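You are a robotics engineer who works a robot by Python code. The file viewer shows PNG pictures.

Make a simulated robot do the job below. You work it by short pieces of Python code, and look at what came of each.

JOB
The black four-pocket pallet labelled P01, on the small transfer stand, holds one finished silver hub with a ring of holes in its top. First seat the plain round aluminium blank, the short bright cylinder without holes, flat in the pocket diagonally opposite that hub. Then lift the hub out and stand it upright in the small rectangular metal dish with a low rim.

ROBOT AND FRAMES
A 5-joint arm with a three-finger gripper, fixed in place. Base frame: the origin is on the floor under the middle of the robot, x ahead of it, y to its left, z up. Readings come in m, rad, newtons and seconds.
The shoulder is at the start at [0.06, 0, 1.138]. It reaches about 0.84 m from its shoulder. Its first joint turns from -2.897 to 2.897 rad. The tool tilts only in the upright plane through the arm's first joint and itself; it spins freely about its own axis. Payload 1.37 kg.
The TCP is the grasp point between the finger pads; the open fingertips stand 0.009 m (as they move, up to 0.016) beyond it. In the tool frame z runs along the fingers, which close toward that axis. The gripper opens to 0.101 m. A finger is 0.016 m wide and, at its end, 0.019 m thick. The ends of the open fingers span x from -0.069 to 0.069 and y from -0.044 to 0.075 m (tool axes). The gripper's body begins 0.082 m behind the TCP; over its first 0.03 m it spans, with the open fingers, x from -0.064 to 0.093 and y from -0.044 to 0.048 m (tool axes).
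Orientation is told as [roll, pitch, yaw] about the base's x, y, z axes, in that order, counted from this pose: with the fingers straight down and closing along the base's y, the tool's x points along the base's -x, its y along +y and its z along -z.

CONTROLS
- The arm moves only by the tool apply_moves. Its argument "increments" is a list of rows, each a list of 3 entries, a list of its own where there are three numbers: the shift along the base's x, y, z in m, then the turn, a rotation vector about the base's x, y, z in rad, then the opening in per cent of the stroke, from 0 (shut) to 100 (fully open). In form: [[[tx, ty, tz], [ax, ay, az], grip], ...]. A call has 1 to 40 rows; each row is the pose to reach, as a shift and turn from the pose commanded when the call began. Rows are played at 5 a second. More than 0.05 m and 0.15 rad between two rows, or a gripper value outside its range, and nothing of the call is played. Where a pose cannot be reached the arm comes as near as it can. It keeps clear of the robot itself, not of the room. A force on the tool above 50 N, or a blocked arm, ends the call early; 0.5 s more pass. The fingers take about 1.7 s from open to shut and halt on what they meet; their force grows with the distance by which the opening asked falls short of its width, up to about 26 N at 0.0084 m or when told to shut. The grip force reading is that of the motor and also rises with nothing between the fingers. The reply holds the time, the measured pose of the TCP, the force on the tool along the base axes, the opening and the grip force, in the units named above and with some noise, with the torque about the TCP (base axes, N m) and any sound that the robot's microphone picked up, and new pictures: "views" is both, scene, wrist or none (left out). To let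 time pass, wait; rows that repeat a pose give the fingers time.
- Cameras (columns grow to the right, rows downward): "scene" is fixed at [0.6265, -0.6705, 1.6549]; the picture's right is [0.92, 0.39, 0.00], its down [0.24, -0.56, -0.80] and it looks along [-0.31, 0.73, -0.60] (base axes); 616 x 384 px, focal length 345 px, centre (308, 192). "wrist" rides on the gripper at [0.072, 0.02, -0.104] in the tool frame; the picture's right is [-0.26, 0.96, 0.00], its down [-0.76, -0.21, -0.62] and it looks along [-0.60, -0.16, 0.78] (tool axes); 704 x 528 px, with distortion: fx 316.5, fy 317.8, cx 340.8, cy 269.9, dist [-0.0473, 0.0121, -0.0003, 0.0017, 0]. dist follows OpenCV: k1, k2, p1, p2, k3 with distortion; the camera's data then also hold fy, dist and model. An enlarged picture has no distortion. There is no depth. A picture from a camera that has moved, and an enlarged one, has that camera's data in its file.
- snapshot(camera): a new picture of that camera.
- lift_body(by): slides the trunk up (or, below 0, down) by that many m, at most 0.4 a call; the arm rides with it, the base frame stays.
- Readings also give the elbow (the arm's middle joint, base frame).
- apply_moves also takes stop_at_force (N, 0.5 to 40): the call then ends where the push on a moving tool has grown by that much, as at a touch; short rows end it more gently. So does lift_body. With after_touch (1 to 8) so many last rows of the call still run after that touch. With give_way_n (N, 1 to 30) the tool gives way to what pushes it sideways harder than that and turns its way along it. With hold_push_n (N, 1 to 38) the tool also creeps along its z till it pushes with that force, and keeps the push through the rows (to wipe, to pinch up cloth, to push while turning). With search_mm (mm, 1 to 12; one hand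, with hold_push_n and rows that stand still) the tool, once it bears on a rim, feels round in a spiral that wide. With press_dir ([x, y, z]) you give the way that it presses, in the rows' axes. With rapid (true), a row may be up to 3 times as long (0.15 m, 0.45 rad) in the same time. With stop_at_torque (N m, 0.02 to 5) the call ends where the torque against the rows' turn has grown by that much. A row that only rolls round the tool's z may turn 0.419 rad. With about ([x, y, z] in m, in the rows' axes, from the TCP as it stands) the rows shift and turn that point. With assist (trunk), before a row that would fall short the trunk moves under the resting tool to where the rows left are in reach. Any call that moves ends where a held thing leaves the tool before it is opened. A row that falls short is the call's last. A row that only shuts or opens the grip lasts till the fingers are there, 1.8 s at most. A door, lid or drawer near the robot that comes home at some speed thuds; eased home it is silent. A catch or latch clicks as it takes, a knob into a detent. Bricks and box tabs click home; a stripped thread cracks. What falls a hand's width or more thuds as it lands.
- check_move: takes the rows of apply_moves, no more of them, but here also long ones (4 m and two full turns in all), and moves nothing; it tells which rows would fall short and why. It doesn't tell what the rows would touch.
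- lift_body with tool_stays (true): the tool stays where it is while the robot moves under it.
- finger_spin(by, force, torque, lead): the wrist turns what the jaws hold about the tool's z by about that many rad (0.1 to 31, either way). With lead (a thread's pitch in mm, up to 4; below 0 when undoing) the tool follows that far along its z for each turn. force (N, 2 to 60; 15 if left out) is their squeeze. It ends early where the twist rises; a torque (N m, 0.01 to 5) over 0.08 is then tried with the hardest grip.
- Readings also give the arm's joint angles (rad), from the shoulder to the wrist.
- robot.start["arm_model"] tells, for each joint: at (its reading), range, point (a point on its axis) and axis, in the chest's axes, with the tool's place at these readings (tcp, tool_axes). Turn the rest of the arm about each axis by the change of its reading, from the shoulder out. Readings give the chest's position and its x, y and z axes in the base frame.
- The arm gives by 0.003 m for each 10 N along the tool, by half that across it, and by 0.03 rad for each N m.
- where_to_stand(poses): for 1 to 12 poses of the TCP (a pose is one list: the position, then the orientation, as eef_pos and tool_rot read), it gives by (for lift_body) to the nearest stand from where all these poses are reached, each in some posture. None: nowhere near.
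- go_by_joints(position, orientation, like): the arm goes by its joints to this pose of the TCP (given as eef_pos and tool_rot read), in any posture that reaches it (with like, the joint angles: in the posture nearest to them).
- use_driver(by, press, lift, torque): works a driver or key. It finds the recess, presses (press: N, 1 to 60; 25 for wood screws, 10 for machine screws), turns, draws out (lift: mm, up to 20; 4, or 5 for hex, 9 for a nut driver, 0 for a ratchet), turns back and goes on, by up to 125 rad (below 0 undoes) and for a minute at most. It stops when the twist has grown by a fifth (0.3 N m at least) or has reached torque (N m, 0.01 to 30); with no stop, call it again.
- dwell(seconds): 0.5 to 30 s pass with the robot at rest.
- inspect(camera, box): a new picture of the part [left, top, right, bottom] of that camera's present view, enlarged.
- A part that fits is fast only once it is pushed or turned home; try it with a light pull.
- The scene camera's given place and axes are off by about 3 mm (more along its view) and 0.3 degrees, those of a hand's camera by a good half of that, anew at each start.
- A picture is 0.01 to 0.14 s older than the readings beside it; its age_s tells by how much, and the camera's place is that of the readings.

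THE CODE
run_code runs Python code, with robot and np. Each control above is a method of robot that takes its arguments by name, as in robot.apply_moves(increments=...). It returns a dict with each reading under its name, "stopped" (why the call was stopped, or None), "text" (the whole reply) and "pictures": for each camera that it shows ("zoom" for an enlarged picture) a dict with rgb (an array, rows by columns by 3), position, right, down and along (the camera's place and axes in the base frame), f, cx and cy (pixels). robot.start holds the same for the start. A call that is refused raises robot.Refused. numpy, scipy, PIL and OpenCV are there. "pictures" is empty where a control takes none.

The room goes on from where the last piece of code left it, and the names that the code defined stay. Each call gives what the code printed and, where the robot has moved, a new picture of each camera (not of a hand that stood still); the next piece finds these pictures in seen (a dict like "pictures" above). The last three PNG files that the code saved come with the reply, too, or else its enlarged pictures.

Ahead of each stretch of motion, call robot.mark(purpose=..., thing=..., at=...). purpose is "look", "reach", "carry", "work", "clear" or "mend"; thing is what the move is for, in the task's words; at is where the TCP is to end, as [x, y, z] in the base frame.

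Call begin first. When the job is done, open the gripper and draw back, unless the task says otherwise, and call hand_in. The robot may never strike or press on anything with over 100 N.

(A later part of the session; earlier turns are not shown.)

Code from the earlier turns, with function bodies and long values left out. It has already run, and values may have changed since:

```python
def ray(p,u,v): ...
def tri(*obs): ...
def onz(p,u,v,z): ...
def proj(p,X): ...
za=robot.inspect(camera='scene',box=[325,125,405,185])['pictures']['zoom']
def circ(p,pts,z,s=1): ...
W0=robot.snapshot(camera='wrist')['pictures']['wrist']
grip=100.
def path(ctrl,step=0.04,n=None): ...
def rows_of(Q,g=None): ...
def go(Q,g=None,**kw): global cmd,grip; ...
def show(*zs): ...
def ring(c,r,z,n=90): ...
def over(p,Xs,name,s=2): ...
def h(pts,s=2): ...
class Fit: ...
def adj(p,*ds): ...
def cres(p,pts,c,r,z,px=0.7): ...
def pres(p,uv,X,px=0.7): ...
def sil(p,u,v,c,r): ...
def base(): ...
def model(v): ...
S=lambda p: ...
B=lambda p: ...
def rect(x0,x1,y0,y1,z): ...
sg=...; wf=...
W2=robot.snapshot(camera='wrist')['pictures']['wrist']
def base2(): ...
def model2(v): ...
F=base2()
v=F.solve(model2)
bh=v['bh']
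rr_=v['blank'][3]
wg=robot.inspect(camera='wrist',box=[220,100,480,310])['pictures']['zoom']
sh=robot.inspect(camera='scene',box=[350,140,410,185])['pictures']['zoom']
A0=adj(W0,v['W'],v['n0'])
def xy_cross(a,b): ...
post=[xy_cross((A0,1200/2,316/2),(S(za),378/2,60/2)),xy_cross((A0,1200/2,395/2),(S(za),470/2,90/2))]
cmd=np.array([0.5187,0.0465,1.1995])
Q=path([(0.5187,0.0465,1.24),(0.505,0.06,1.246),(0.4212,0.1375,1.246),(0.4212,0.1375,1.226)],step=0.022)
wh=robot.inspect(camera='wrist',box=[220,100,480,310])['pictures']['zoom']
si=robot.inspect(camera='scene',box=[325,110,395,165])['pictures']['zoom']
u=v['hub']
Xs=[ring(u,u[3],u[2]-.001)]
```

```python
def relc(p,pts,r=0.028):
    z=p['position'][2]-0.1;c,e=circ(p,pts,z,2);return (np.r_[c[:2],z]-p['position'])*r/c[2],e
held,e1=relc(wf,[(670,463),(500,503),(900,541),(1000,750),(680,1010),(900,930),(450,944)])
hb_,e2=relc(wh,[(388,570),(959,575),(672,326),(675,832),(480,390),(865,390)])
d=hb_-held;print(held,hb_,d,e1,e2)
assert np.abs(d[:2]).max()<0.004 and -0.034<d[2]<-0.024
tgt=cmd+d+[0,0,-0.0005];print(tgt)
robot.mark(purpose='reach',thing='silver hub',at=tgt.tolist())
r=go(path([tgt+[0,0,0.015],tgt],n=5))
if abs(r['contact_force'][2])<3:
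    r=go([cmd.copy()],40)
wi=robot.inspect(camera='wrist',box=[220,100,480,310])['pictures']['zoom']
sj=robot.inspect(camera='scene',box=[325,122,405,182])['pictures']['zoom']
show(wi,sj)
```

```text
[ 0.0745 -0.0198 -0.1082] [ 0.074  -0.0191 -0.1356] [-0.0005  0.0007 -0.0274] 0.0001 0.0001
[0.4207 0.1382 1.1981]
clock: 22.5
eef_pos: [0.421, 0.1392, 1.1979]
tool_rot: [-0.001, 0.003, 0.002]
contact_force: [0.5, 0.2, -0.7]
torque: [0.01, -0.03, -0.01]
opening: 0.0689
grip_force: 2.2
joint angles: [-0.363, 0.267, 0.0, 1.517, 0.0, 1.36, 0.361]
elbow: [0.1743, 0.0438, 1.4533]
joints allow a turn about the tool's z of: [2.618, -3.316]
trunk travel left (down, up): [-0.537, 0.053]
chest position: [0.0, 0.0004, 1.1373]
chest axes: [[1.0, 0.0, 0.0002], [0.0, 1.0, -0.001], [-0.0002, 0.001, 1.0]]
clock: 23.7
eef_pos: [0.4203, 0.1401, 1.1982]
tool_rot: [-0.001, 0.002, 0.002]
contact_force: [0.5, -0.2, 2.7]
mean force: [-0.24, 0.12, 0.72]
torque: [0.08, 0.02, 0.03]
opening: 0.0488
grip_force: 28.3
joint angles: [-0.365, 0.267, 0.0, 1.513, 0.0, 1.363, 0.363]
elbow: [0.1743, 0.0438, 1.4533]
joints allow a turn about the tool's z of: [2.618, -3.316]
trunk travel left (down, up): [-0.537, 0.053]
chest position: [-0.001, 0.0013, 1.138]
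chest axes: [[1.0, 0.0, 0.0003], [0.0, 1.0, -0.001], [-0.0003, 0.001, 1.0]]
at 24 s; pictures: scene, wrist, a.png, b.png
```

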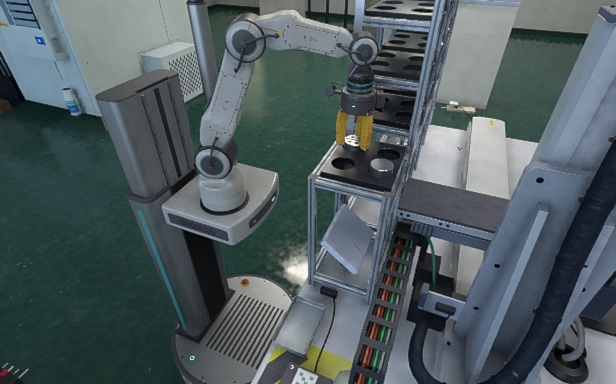

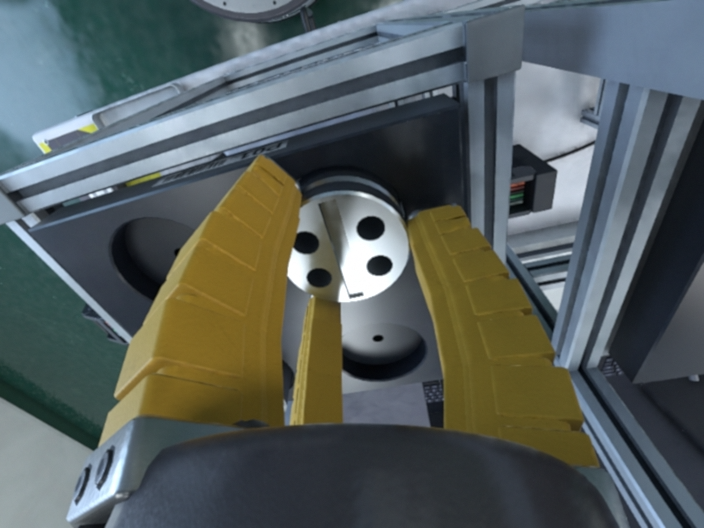

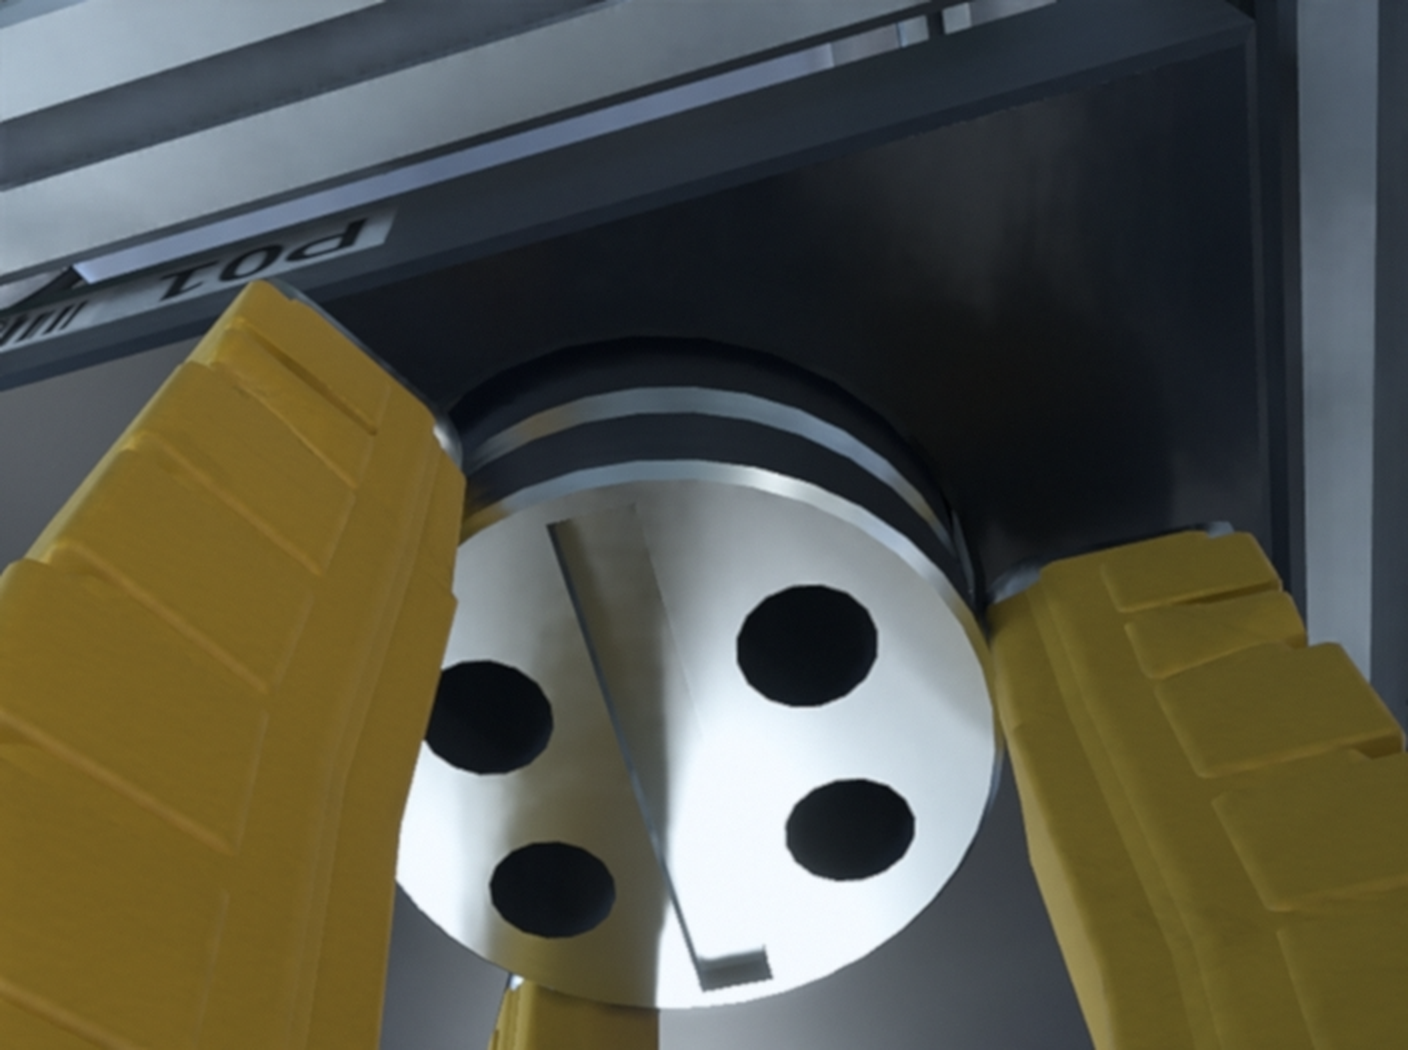

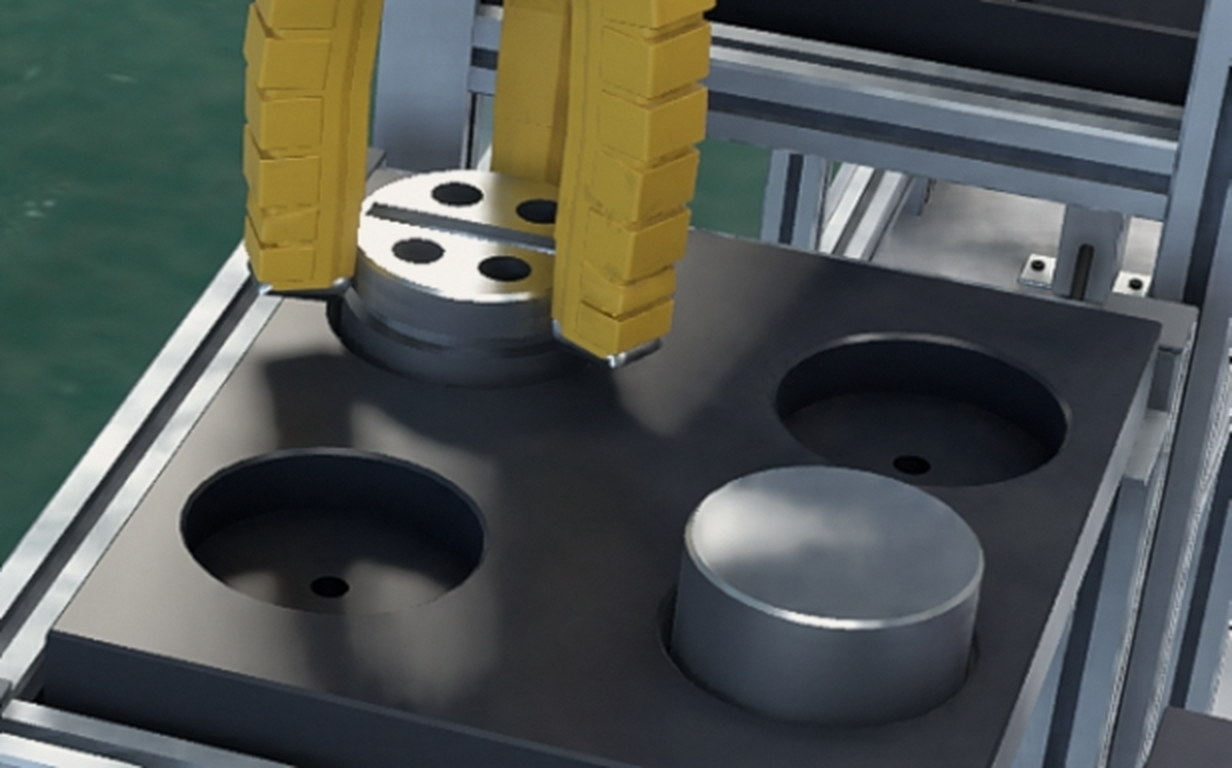

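```python
robot.mark(purpose='carry',thing='silver hub',at=[0.3958,-0.1804,0.791])
r=go(path([cmd+[0,-0.001,0.008],cmd+[0,-0.001,0.034]],n=5))
wj=robot.inspect(camera='wrist',box=[220,100,480,310])['pictures']['zoom']
sk=robot.inspect(camera='scene',box=[325,118,405,178])['pictures']['zoom']
show(wj,sk)
```

```text
clock: 25.2
eef_pos: [0.4226, 0.1387, 1.2319]
tool_rot: [-0.001, 0.002, 0.002]
contact_force: [0.4, 0.5, -0.3]
torque: [-0.01, 0.01, 0.01]
opening: 0.0806
grip_force: 1.9
joint angles: [-0.358, 0.265, 0.0, 1.393, 0.0, 1.487, 0.356]
elbow: [0.176, 0.0432, 1.4552]
joints allow a turn about the tool's z of: [2.618, -3.316]
trunk travel left (down, up): [-0.537, 0.053]
chest position: [-0.0009, 0.0014, 1.1379]
chest axes: [[1.0, 0.0, 0.0002], [0.0, 1.0, -0.001], [-0.0002, 0.001, 1.0]]
at 26 s; pictures: scene, wrist, a.png, b.png
```

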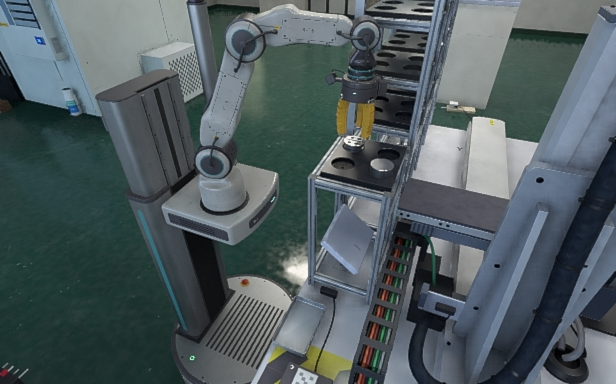

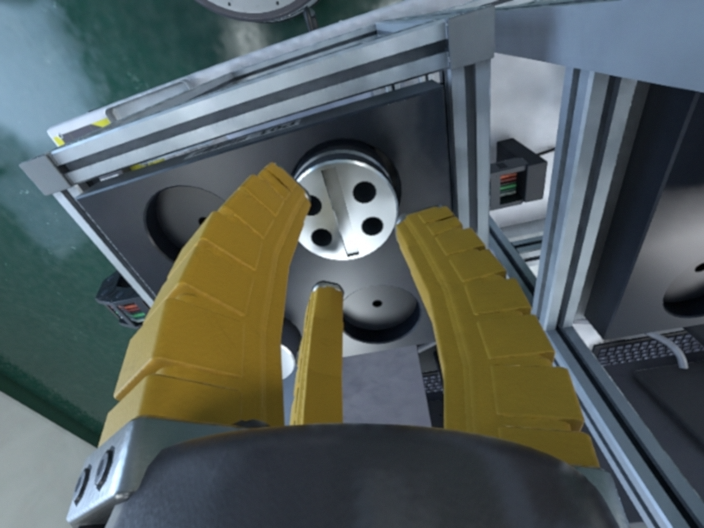

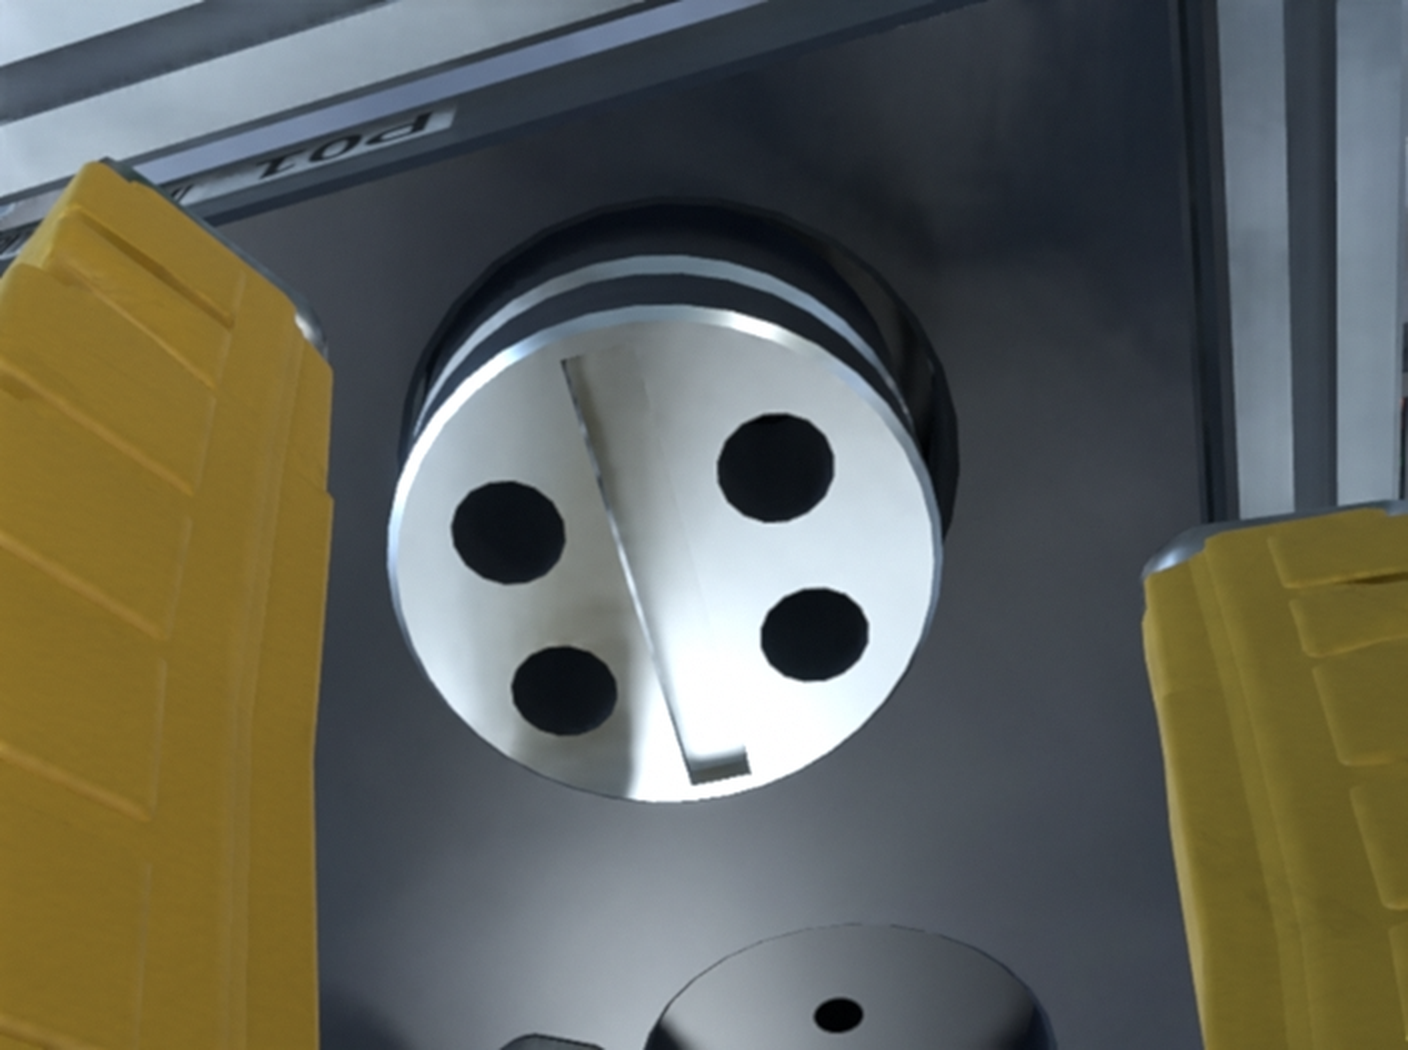

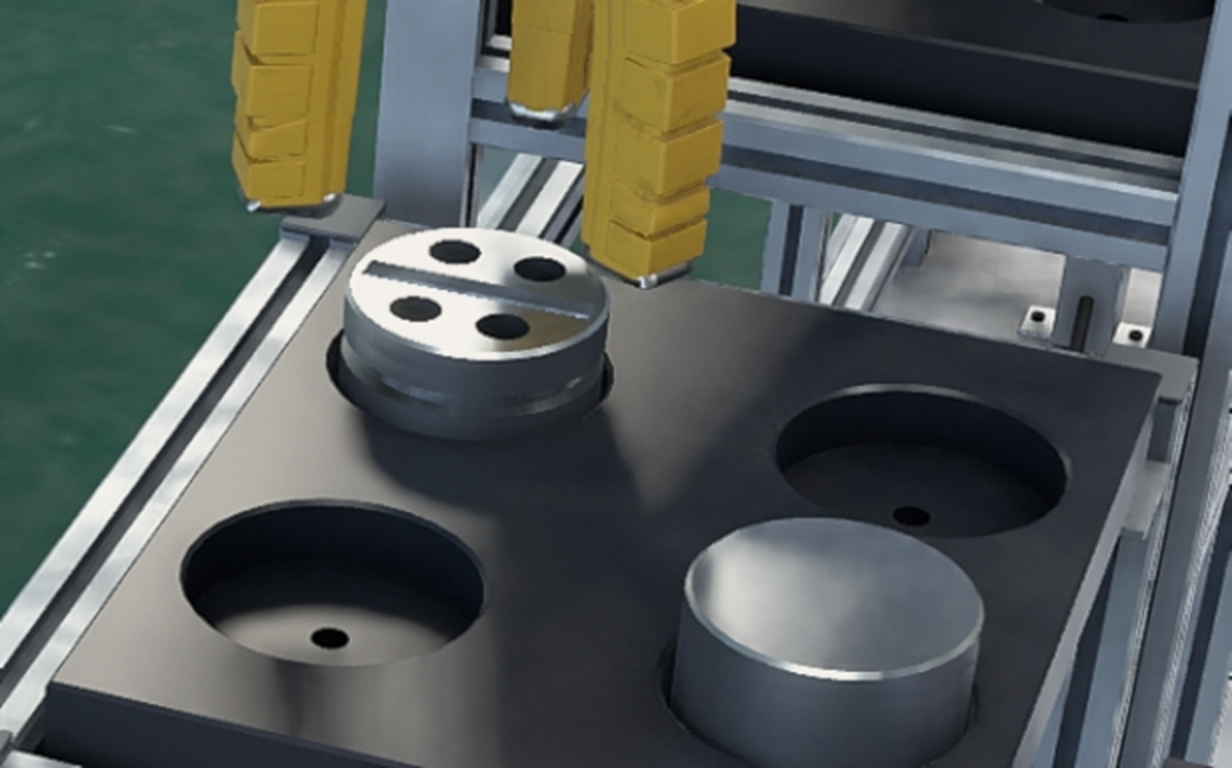

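```python
print('grip asked',grip,'cmd',cmd,'stopped',r['stopped'])
wk=robot.inspect(camera='wrist',box=[220,100,480,310])['pictures']['zoom']
sl=robot.inspect(camera='scene',box=[315,80,405,180])['pictures']['zoom']
show(wk,sl)
hb_,e2=relc(wj,[(388,545),(943,545),(665,304),(668,802),(480,365),(853,365)]);print(hb_-held,e2,wj['position'],wk['position'])
```

```text
grip asked 40.0 cmd [0.4207 0.1372 1.2321] stopped None
[-0.0011  0.0001 -0.0331] 0.0001 [0.3493 0.1559 1.3356] [0.3493 0.1559 1.3354]
at 26 s; pictures: a.png, b.png
```

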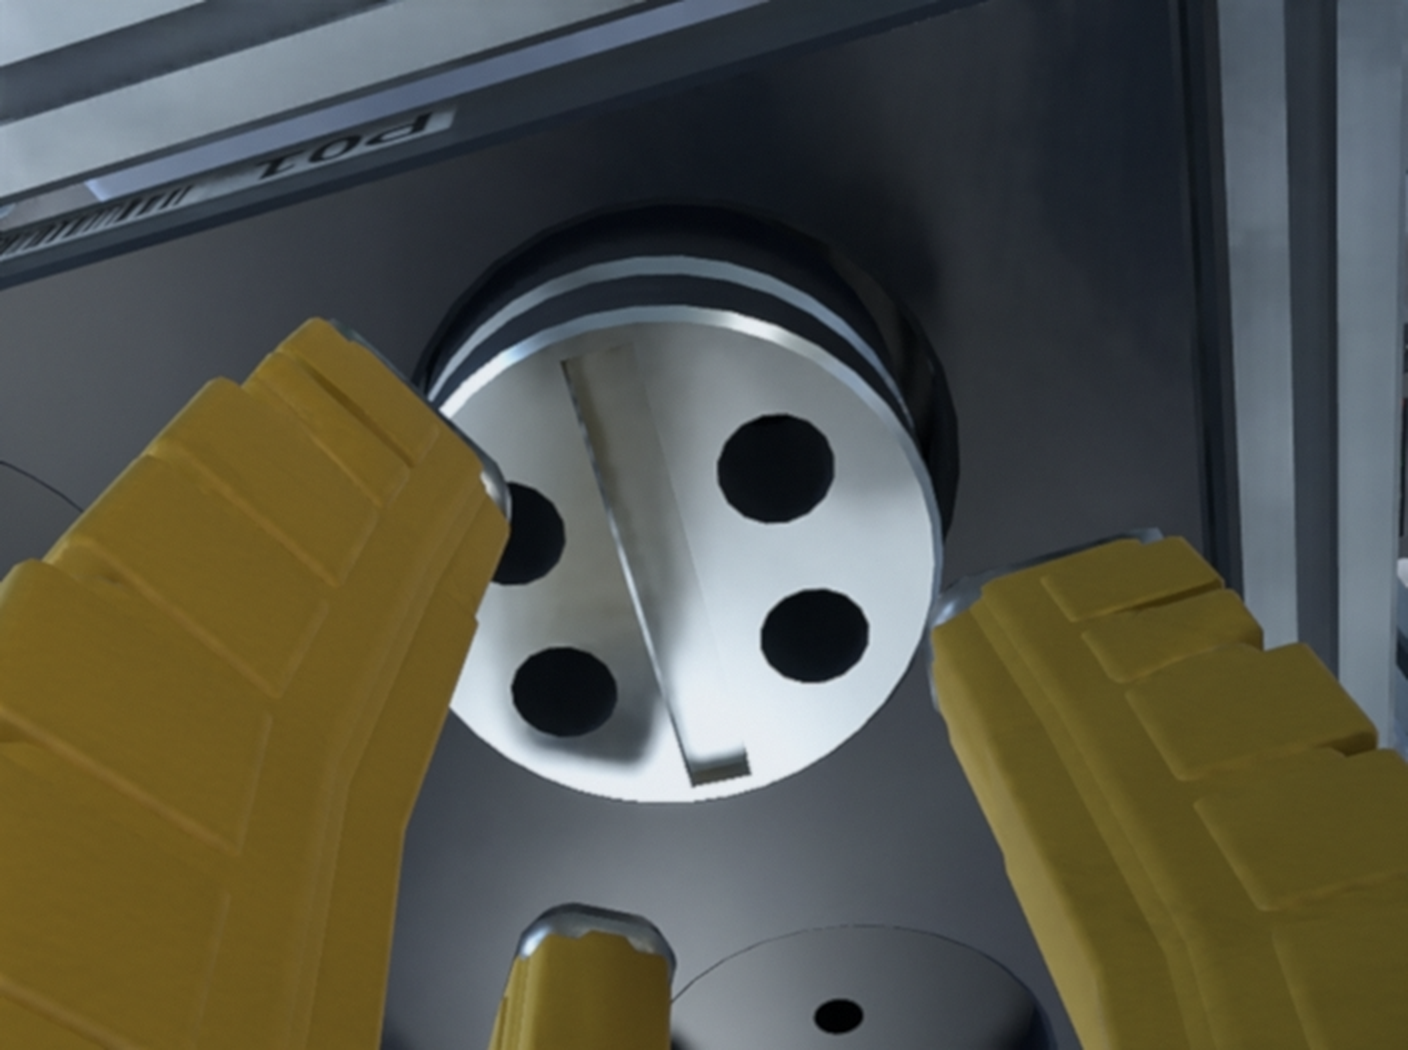

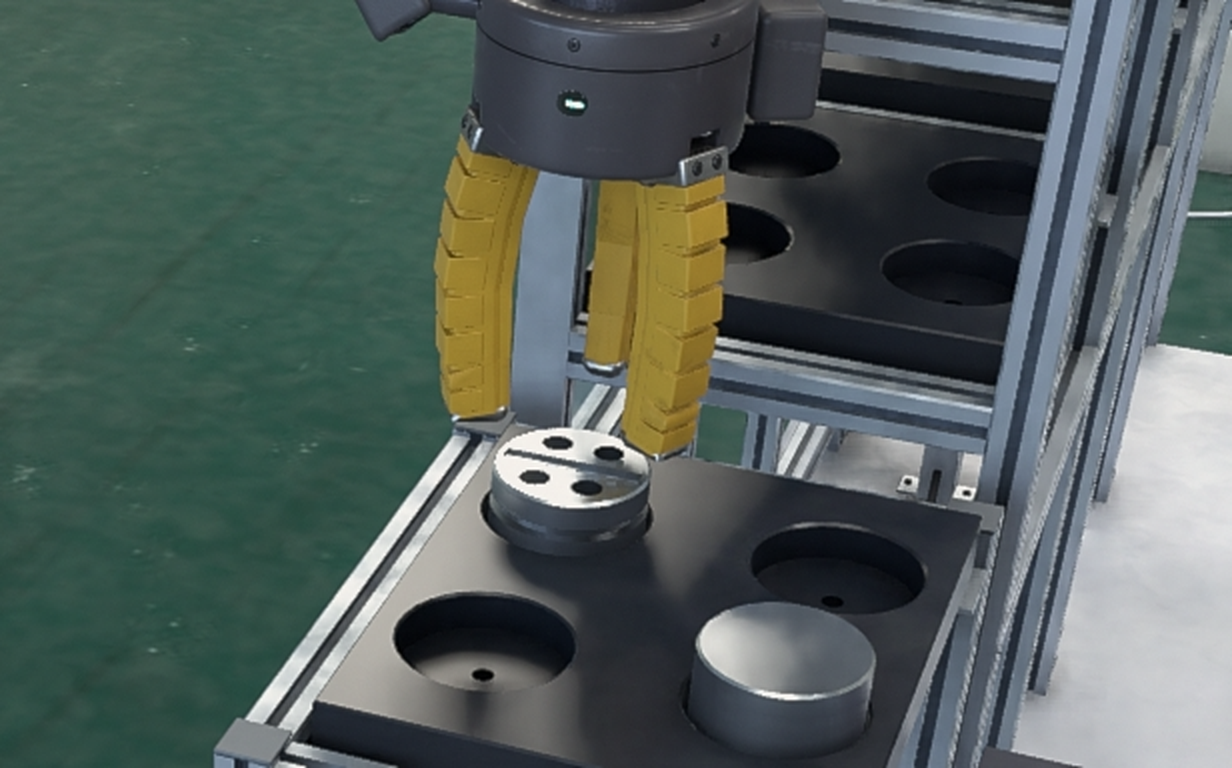

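```python
tgt=np.array([0.4202,0.1368,1.198])
robot.mark(purpose='mend',thing='silver hub',at=tgt.tolist())
r=go([cmd.copy()],70)
assert r['opening']>0.065
r=go(path([tgt+[0,0,0.015],tgt],n=5))
if abs(r['contact_force'][2])<3:
    r=go([cmd.copy()],38)
wi=robot.inspect(camera='wrist',box=[220,100,480,310])['pictures']['zoom']
sj=robot.inspect(camera='scene',box=[325,122,405,182])['pictures']['zoom']
show(wi,sj)
```

```text
clock: 26.6
eef_pos: [0.4219, 0.1356, 1.2317]
tool_rot: [-0.001, -0.002, 0.003]
contact_force: [-0.1, -0.1, -0.2]
mean force: [0.11, -0.06, 0.13]
torque: [0.02, 0.01, -0.02]
opening: 0.0698
grip_force: 2.5
joint angles: [-0.358, 0.26, 0.0, 1.398, 0.0, 1.48, 0.358]
elbow: [0.1747, 0.0414, 1.4567]
joints allow a turn about the tool's z of: [2.618, -3.316]
trunk travel left (down, up): [-0.537, 0.053]
chest position: [-0.0009, 0.0014, 1.1379]
chest axes: [[1.0, 0.0, 0.0002], [0.0, 1.0, -0.001], [-0.0002, 0.001, 1.0]]
clock: 28.0
eef_pos: [0.4199, 0.1363, 1.1988]
tool_rot: [-0.001, -0.002, 0.003]
contact_force: [-0.4, -0.5, 0.1]
torque: [-0.01, -0.01, 0.03]
opening: 0.0698
grip_force: 2.1
joint angles: [-0.36, 0.26, 0.0, 1.529, 0.0, 1.353, 0.358]
elbow: [0.1747, 0.0414, 1.4567]
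joints allow a turn about the tool's z of: [2.618, -3.316]
trunk travel left (down, up): [-0.537, 0.053]
chest position: [-0.0009, 0.0014, 1.1379]
chest axes: [[1.0, 0.0, 0.0002], [0.0, 1.0, -0.001], [-0.0002, 0.001, 1.0]]
clock: 29.1
eef_pos: [0.4201, 0.1373, 1.1989]
tool_rot: [-0.001, -0.002, 0.003]
contact_force: [0.4, -0.6, 2.6]
mean force: [0.09, 0.21, 0.63]
torque: [0.05, 0.03, 0.0]
opening: 0.0493
grip_force: 27.6
joint angles: [-0.36, 0.26, 0.0, 1.525, 0.0, 1.354, 0.358]
elbow: [0.1747, 0.0414, 1.4567]
joints allow a turn about the tool's z of: [2.618, -3.316]
trunk travel left (down, up): [-0.537, 0.053]
chest position: [-0.0009, 0.0013, 1.138]
chest axes: [[1.0, 0.0, 0.0003], [0.0, 1.0, -0.001], [-0.0003, 0.001, 1.0]]
at 29 s; pictures: scene, wrist, a.png, b.png
```

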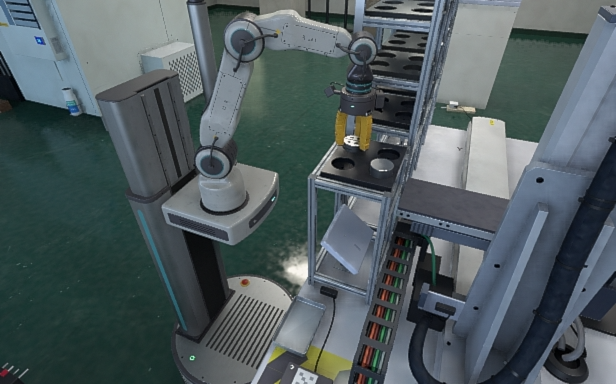

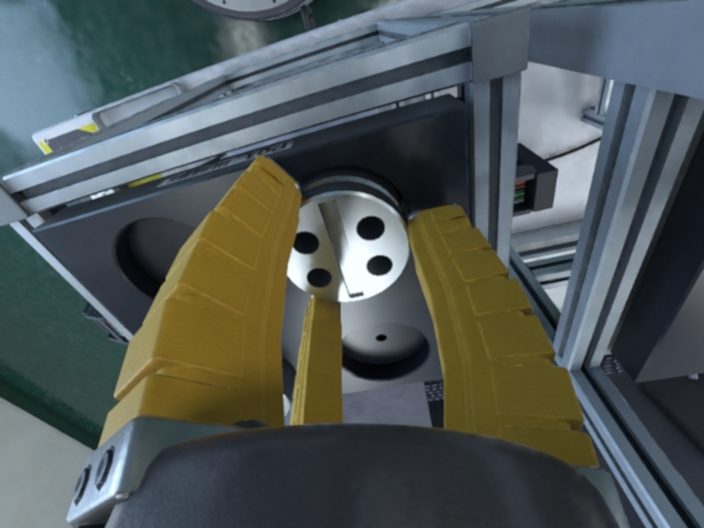

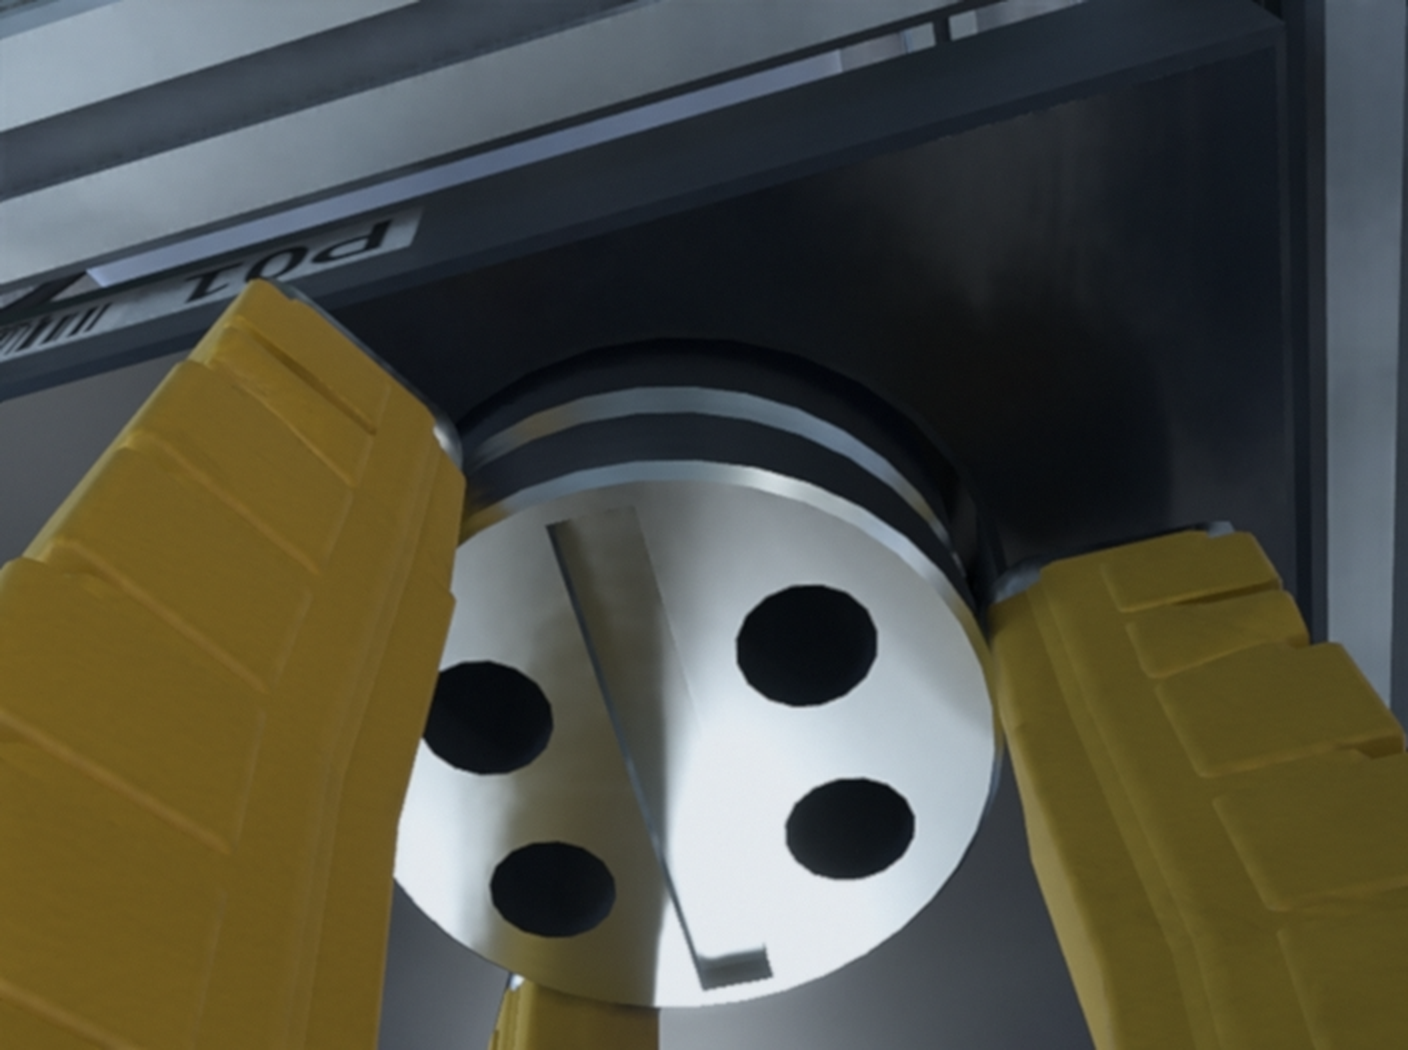

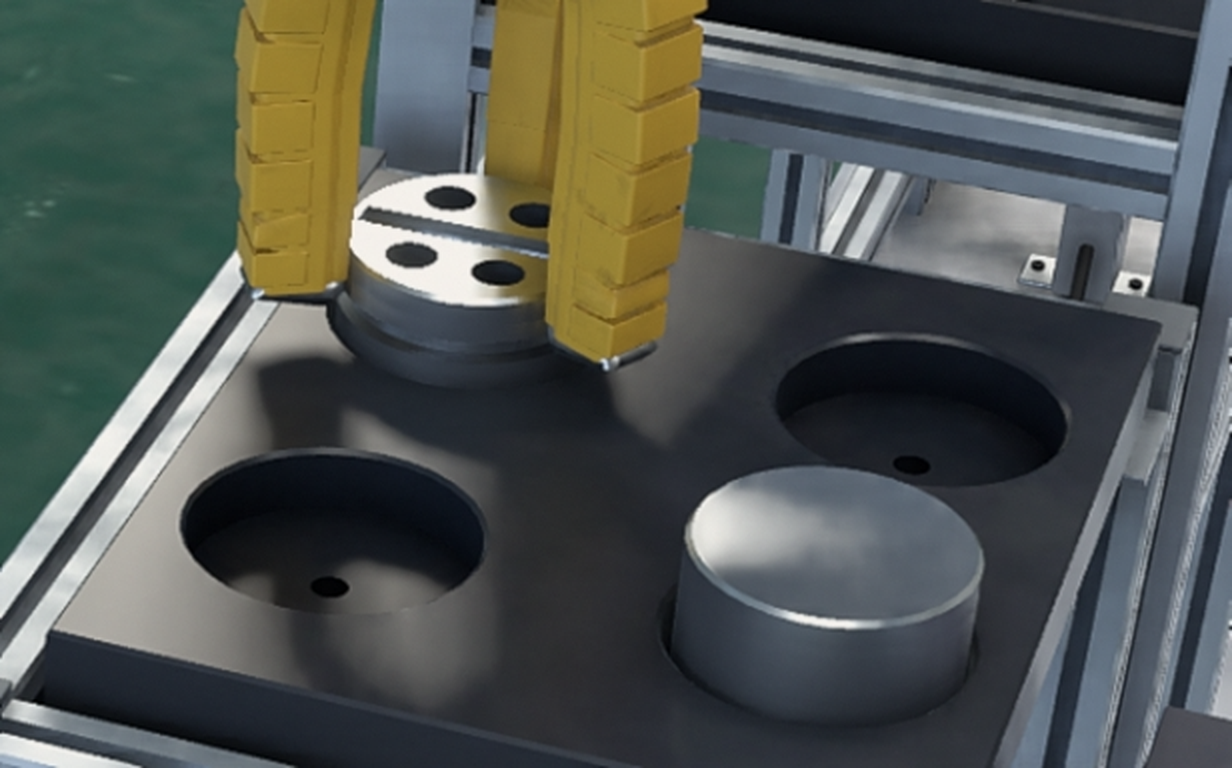

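```python
robot.mark(purpose='carry',thing='silver hub',at=[0.3958,-0.1804,0.791])
r=go(path([cmd+[0,0,0.028]],n=5))
wj=robot.inspect(camera='wrist',box=[220,100,480,310])['pictures']['zoom']
sk=robot.inspect(camera='scene',box=[325,118,405,178])['pictures']['zoom']
show(wj,sk)
```

```text
clock: 30.4
eef_pos: [0.4213, 0.1369, 1.227]
tool_rot: [-0.001, -0.002, 0.003]
contact_force: [-0.6, 0.1, -1.9]
torque: [0.03, 0.01, 0.0]
opening: 0.048
grip_force: 28.1
joint angles: [-0.36, 0.26, 0.0, 1.419, 0.0, 1.461, 0.358]
elbow: [0.1747, 0.0414, 1.4567]
joints allow a turn about the tool's z of: [2.618, -3.316]
trunk travel left (down, up): [-0.537, 0.053]
chest position: [-0.0008, 0.0014, 1.1379]
chest axes: [[1.0, 0.0, 0.0002], [0.0, 1.0, -0.001], [-0.0002, 0.001, 1.0]]
at 30 s; pictures: scene, wrist, a.png, b.png
```

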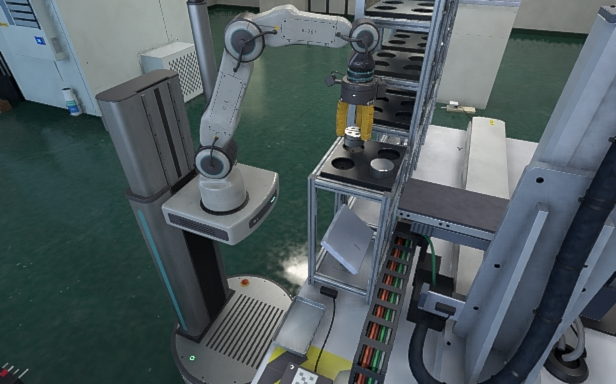

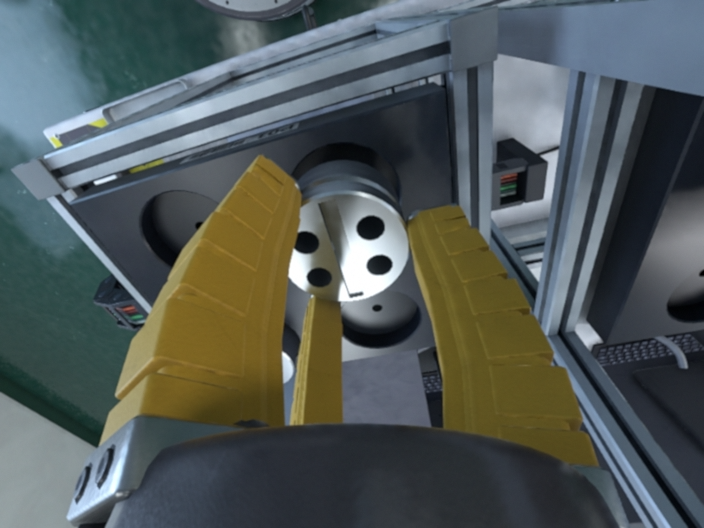

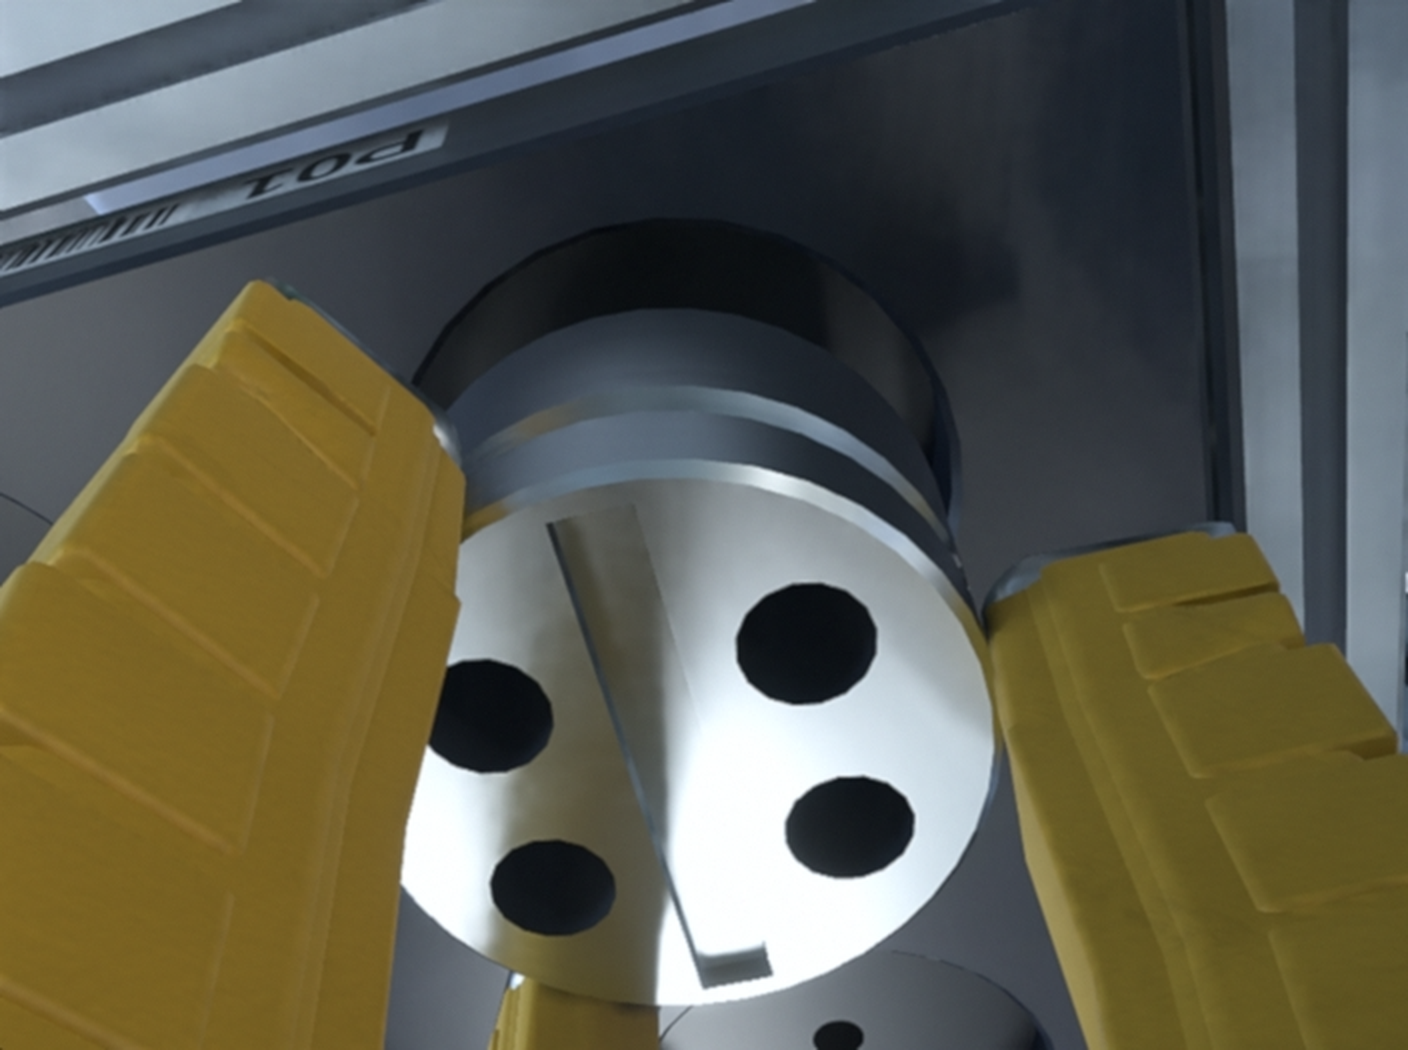

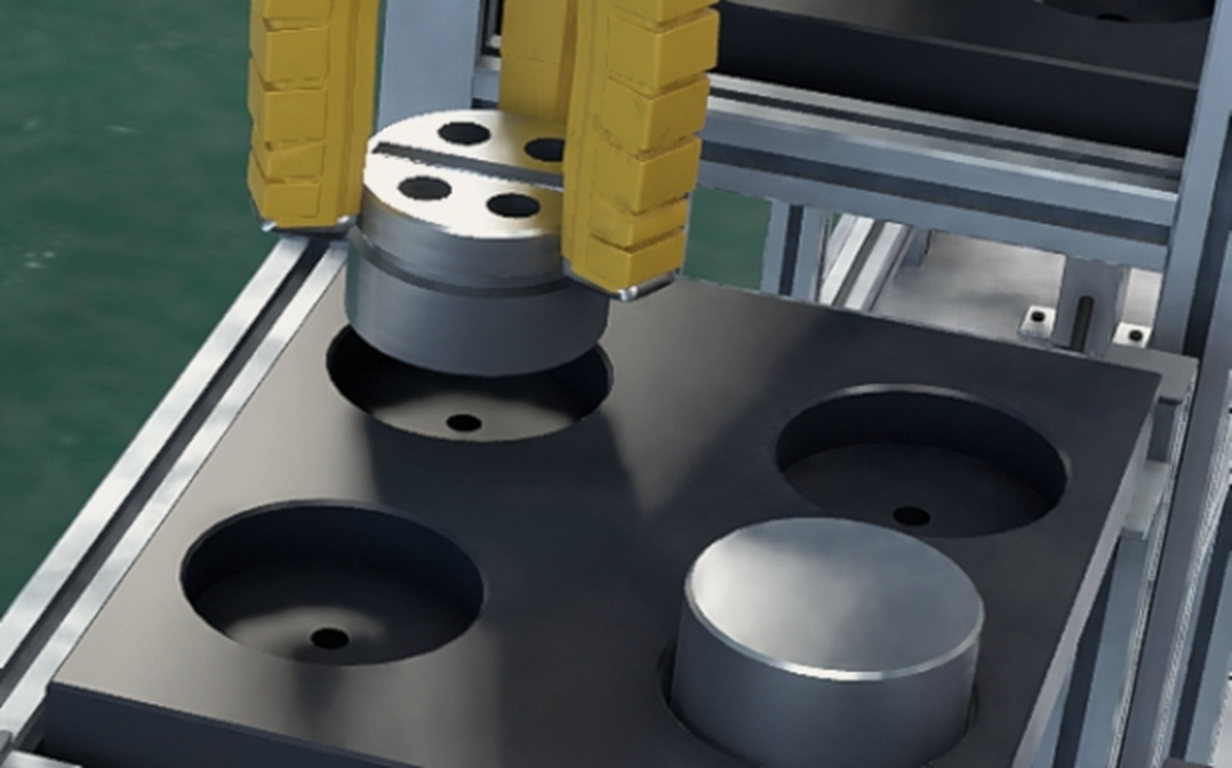

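```python
Q=path([(0.418,0.11,1.25),(0.405,-0.07,1.255),(0.3958,-0.1804,1.24),(0.3958,-0.1804,1.05),(0.3958,-0.1804,0.806)],step=0.033)
ck=robot.check_move(increments=rows_of(Q))['text'];print(ck)
ok=all(q[2]>1.235 or q[1]<-0.12 or q[1]>0.12 for q in Q);print(ok,Q)
if ok and ck.startswith('every'):
    r=go(Q)
    if not r['stopped'] and 0.045<r['opening']<0.052 and r['grip_force']>18:
        r=go(np.array([[0.3958,-0.1804,z] for z in (0.801,0.797,0.794,0.792,0.7905,0.789,0.788)]),stop_at_force=4)
    wl=robot.inspect(camera='wrist',box=[120,40,560,370])['pictures']['zoom']
    sm=robot.inspect(camera='scene',box=[270,295,335,360])['pictures']['zoom']
    show(wl,sm)
```

```text
every row is in reach
True [[ 0.4197  0.1305  1.2308]
 [ 0.4186  0.1163  1.238 ]
 [ 0.4169  0.0934  1.2448]
 [ 0.4145  0.0619  1.2498]
 [ 0.4122  0.0301  1.2521]
 [ 0.4099 -0.0017  1.253 ]
 [ 0.4076 -0.0336  1.2531]
 [ 0.4052 -0.0655  1.2523]
 [ 0.4027 -0.0973  1.2505]
 [ 0.4001 -0.1289  1.2469]
 [ 0.3978 -0.1566  1.2321]
 [ 0.3965 -0.1724  1.2047]
 [ 0.3959 -0.179   1.1734]
 [ 0.3958 -0.1804  1.1415]
 [ 0.3958 -0.1804  1.1096]
 [ 0.3958 -0.1804  1.0776]
 [ 0.3958 -0.1804  1.0457]
 [ 0.3958 -0.1804  1.0137]
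 [ 0.3958 -0.1804  0.9818]
 [ 0.3958 -0.1804  0.9498]
 [ 0.3958 -0.1804  0.9178]
 [ 0.3958 -0.1804  0.8859]
 [ 0.3958 -0.1804  0.8539]
 [ 0.3958 -0.1804  0.83  ]
 [ 0.3958 -0.1804  0.814 ]
 [ 0.3958 -0.1804  0.806 ]]
clock: 36.6
eef_pos: [0.397, -0.1796, 0.8061]
tool_rot: [-0.003, -0.002, 0.003]
contact_force: [-0.1, 0.4, -1.6]
torque: [-0.01, 0.0, -0.01]
opening: 0.0487
grip_force: 27.7
joint angles: [0.489, 0.99, 0.0, 1.983, 0.0, 0.168, -0.49]
elbow: [0.3278, -0.1385, 1.295]
joints allow a turn about the tool's z of: [3.491, -2.443]
trunk travel left (down, up): [-0.537, 0.053]
chest position: [0.0006, -0.0008, 1.1375]
chest axes: [[1.0, 0.0, -0.0001], [0.0, 1.0, -0.0001], [0.0001, 0.0001, 1.0]]
clock: 38.4
eef_pos: [0.3981, -0.1811, 0.7919]
tool_rot: [-0.001, -0.002, 0.003]
contact_force: [0.3, 0.5, -1.8]
torque: [0.01, 0.01, 0.01]
opening: 0.0487
grip_force: 27.8
joint angles: [0.492, 1.03, 0.0, 1.962, 0.0, 0.148, -0.492]
elbow: [0.3292, -0.1473, 1.2781]
joints allow a turn about the tool's z of: [3.491, -2.443]
trunk travel left (down, up): [-0.537, 0.053]
chest position: [0.0006, -0.0009, 1.1375]
chest axes: [[1.0, 0.0, -0.0001], [0.0, 1.0, 0.0], [0.0001, 0.0, 1.0]]
stopped in row 7: the force on the tool changed by as much as was asked; the commanded pose now lies on the row's line, as far along as the tool got
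at 38 s; pictures: scene, wrist, a.png, b.png
```

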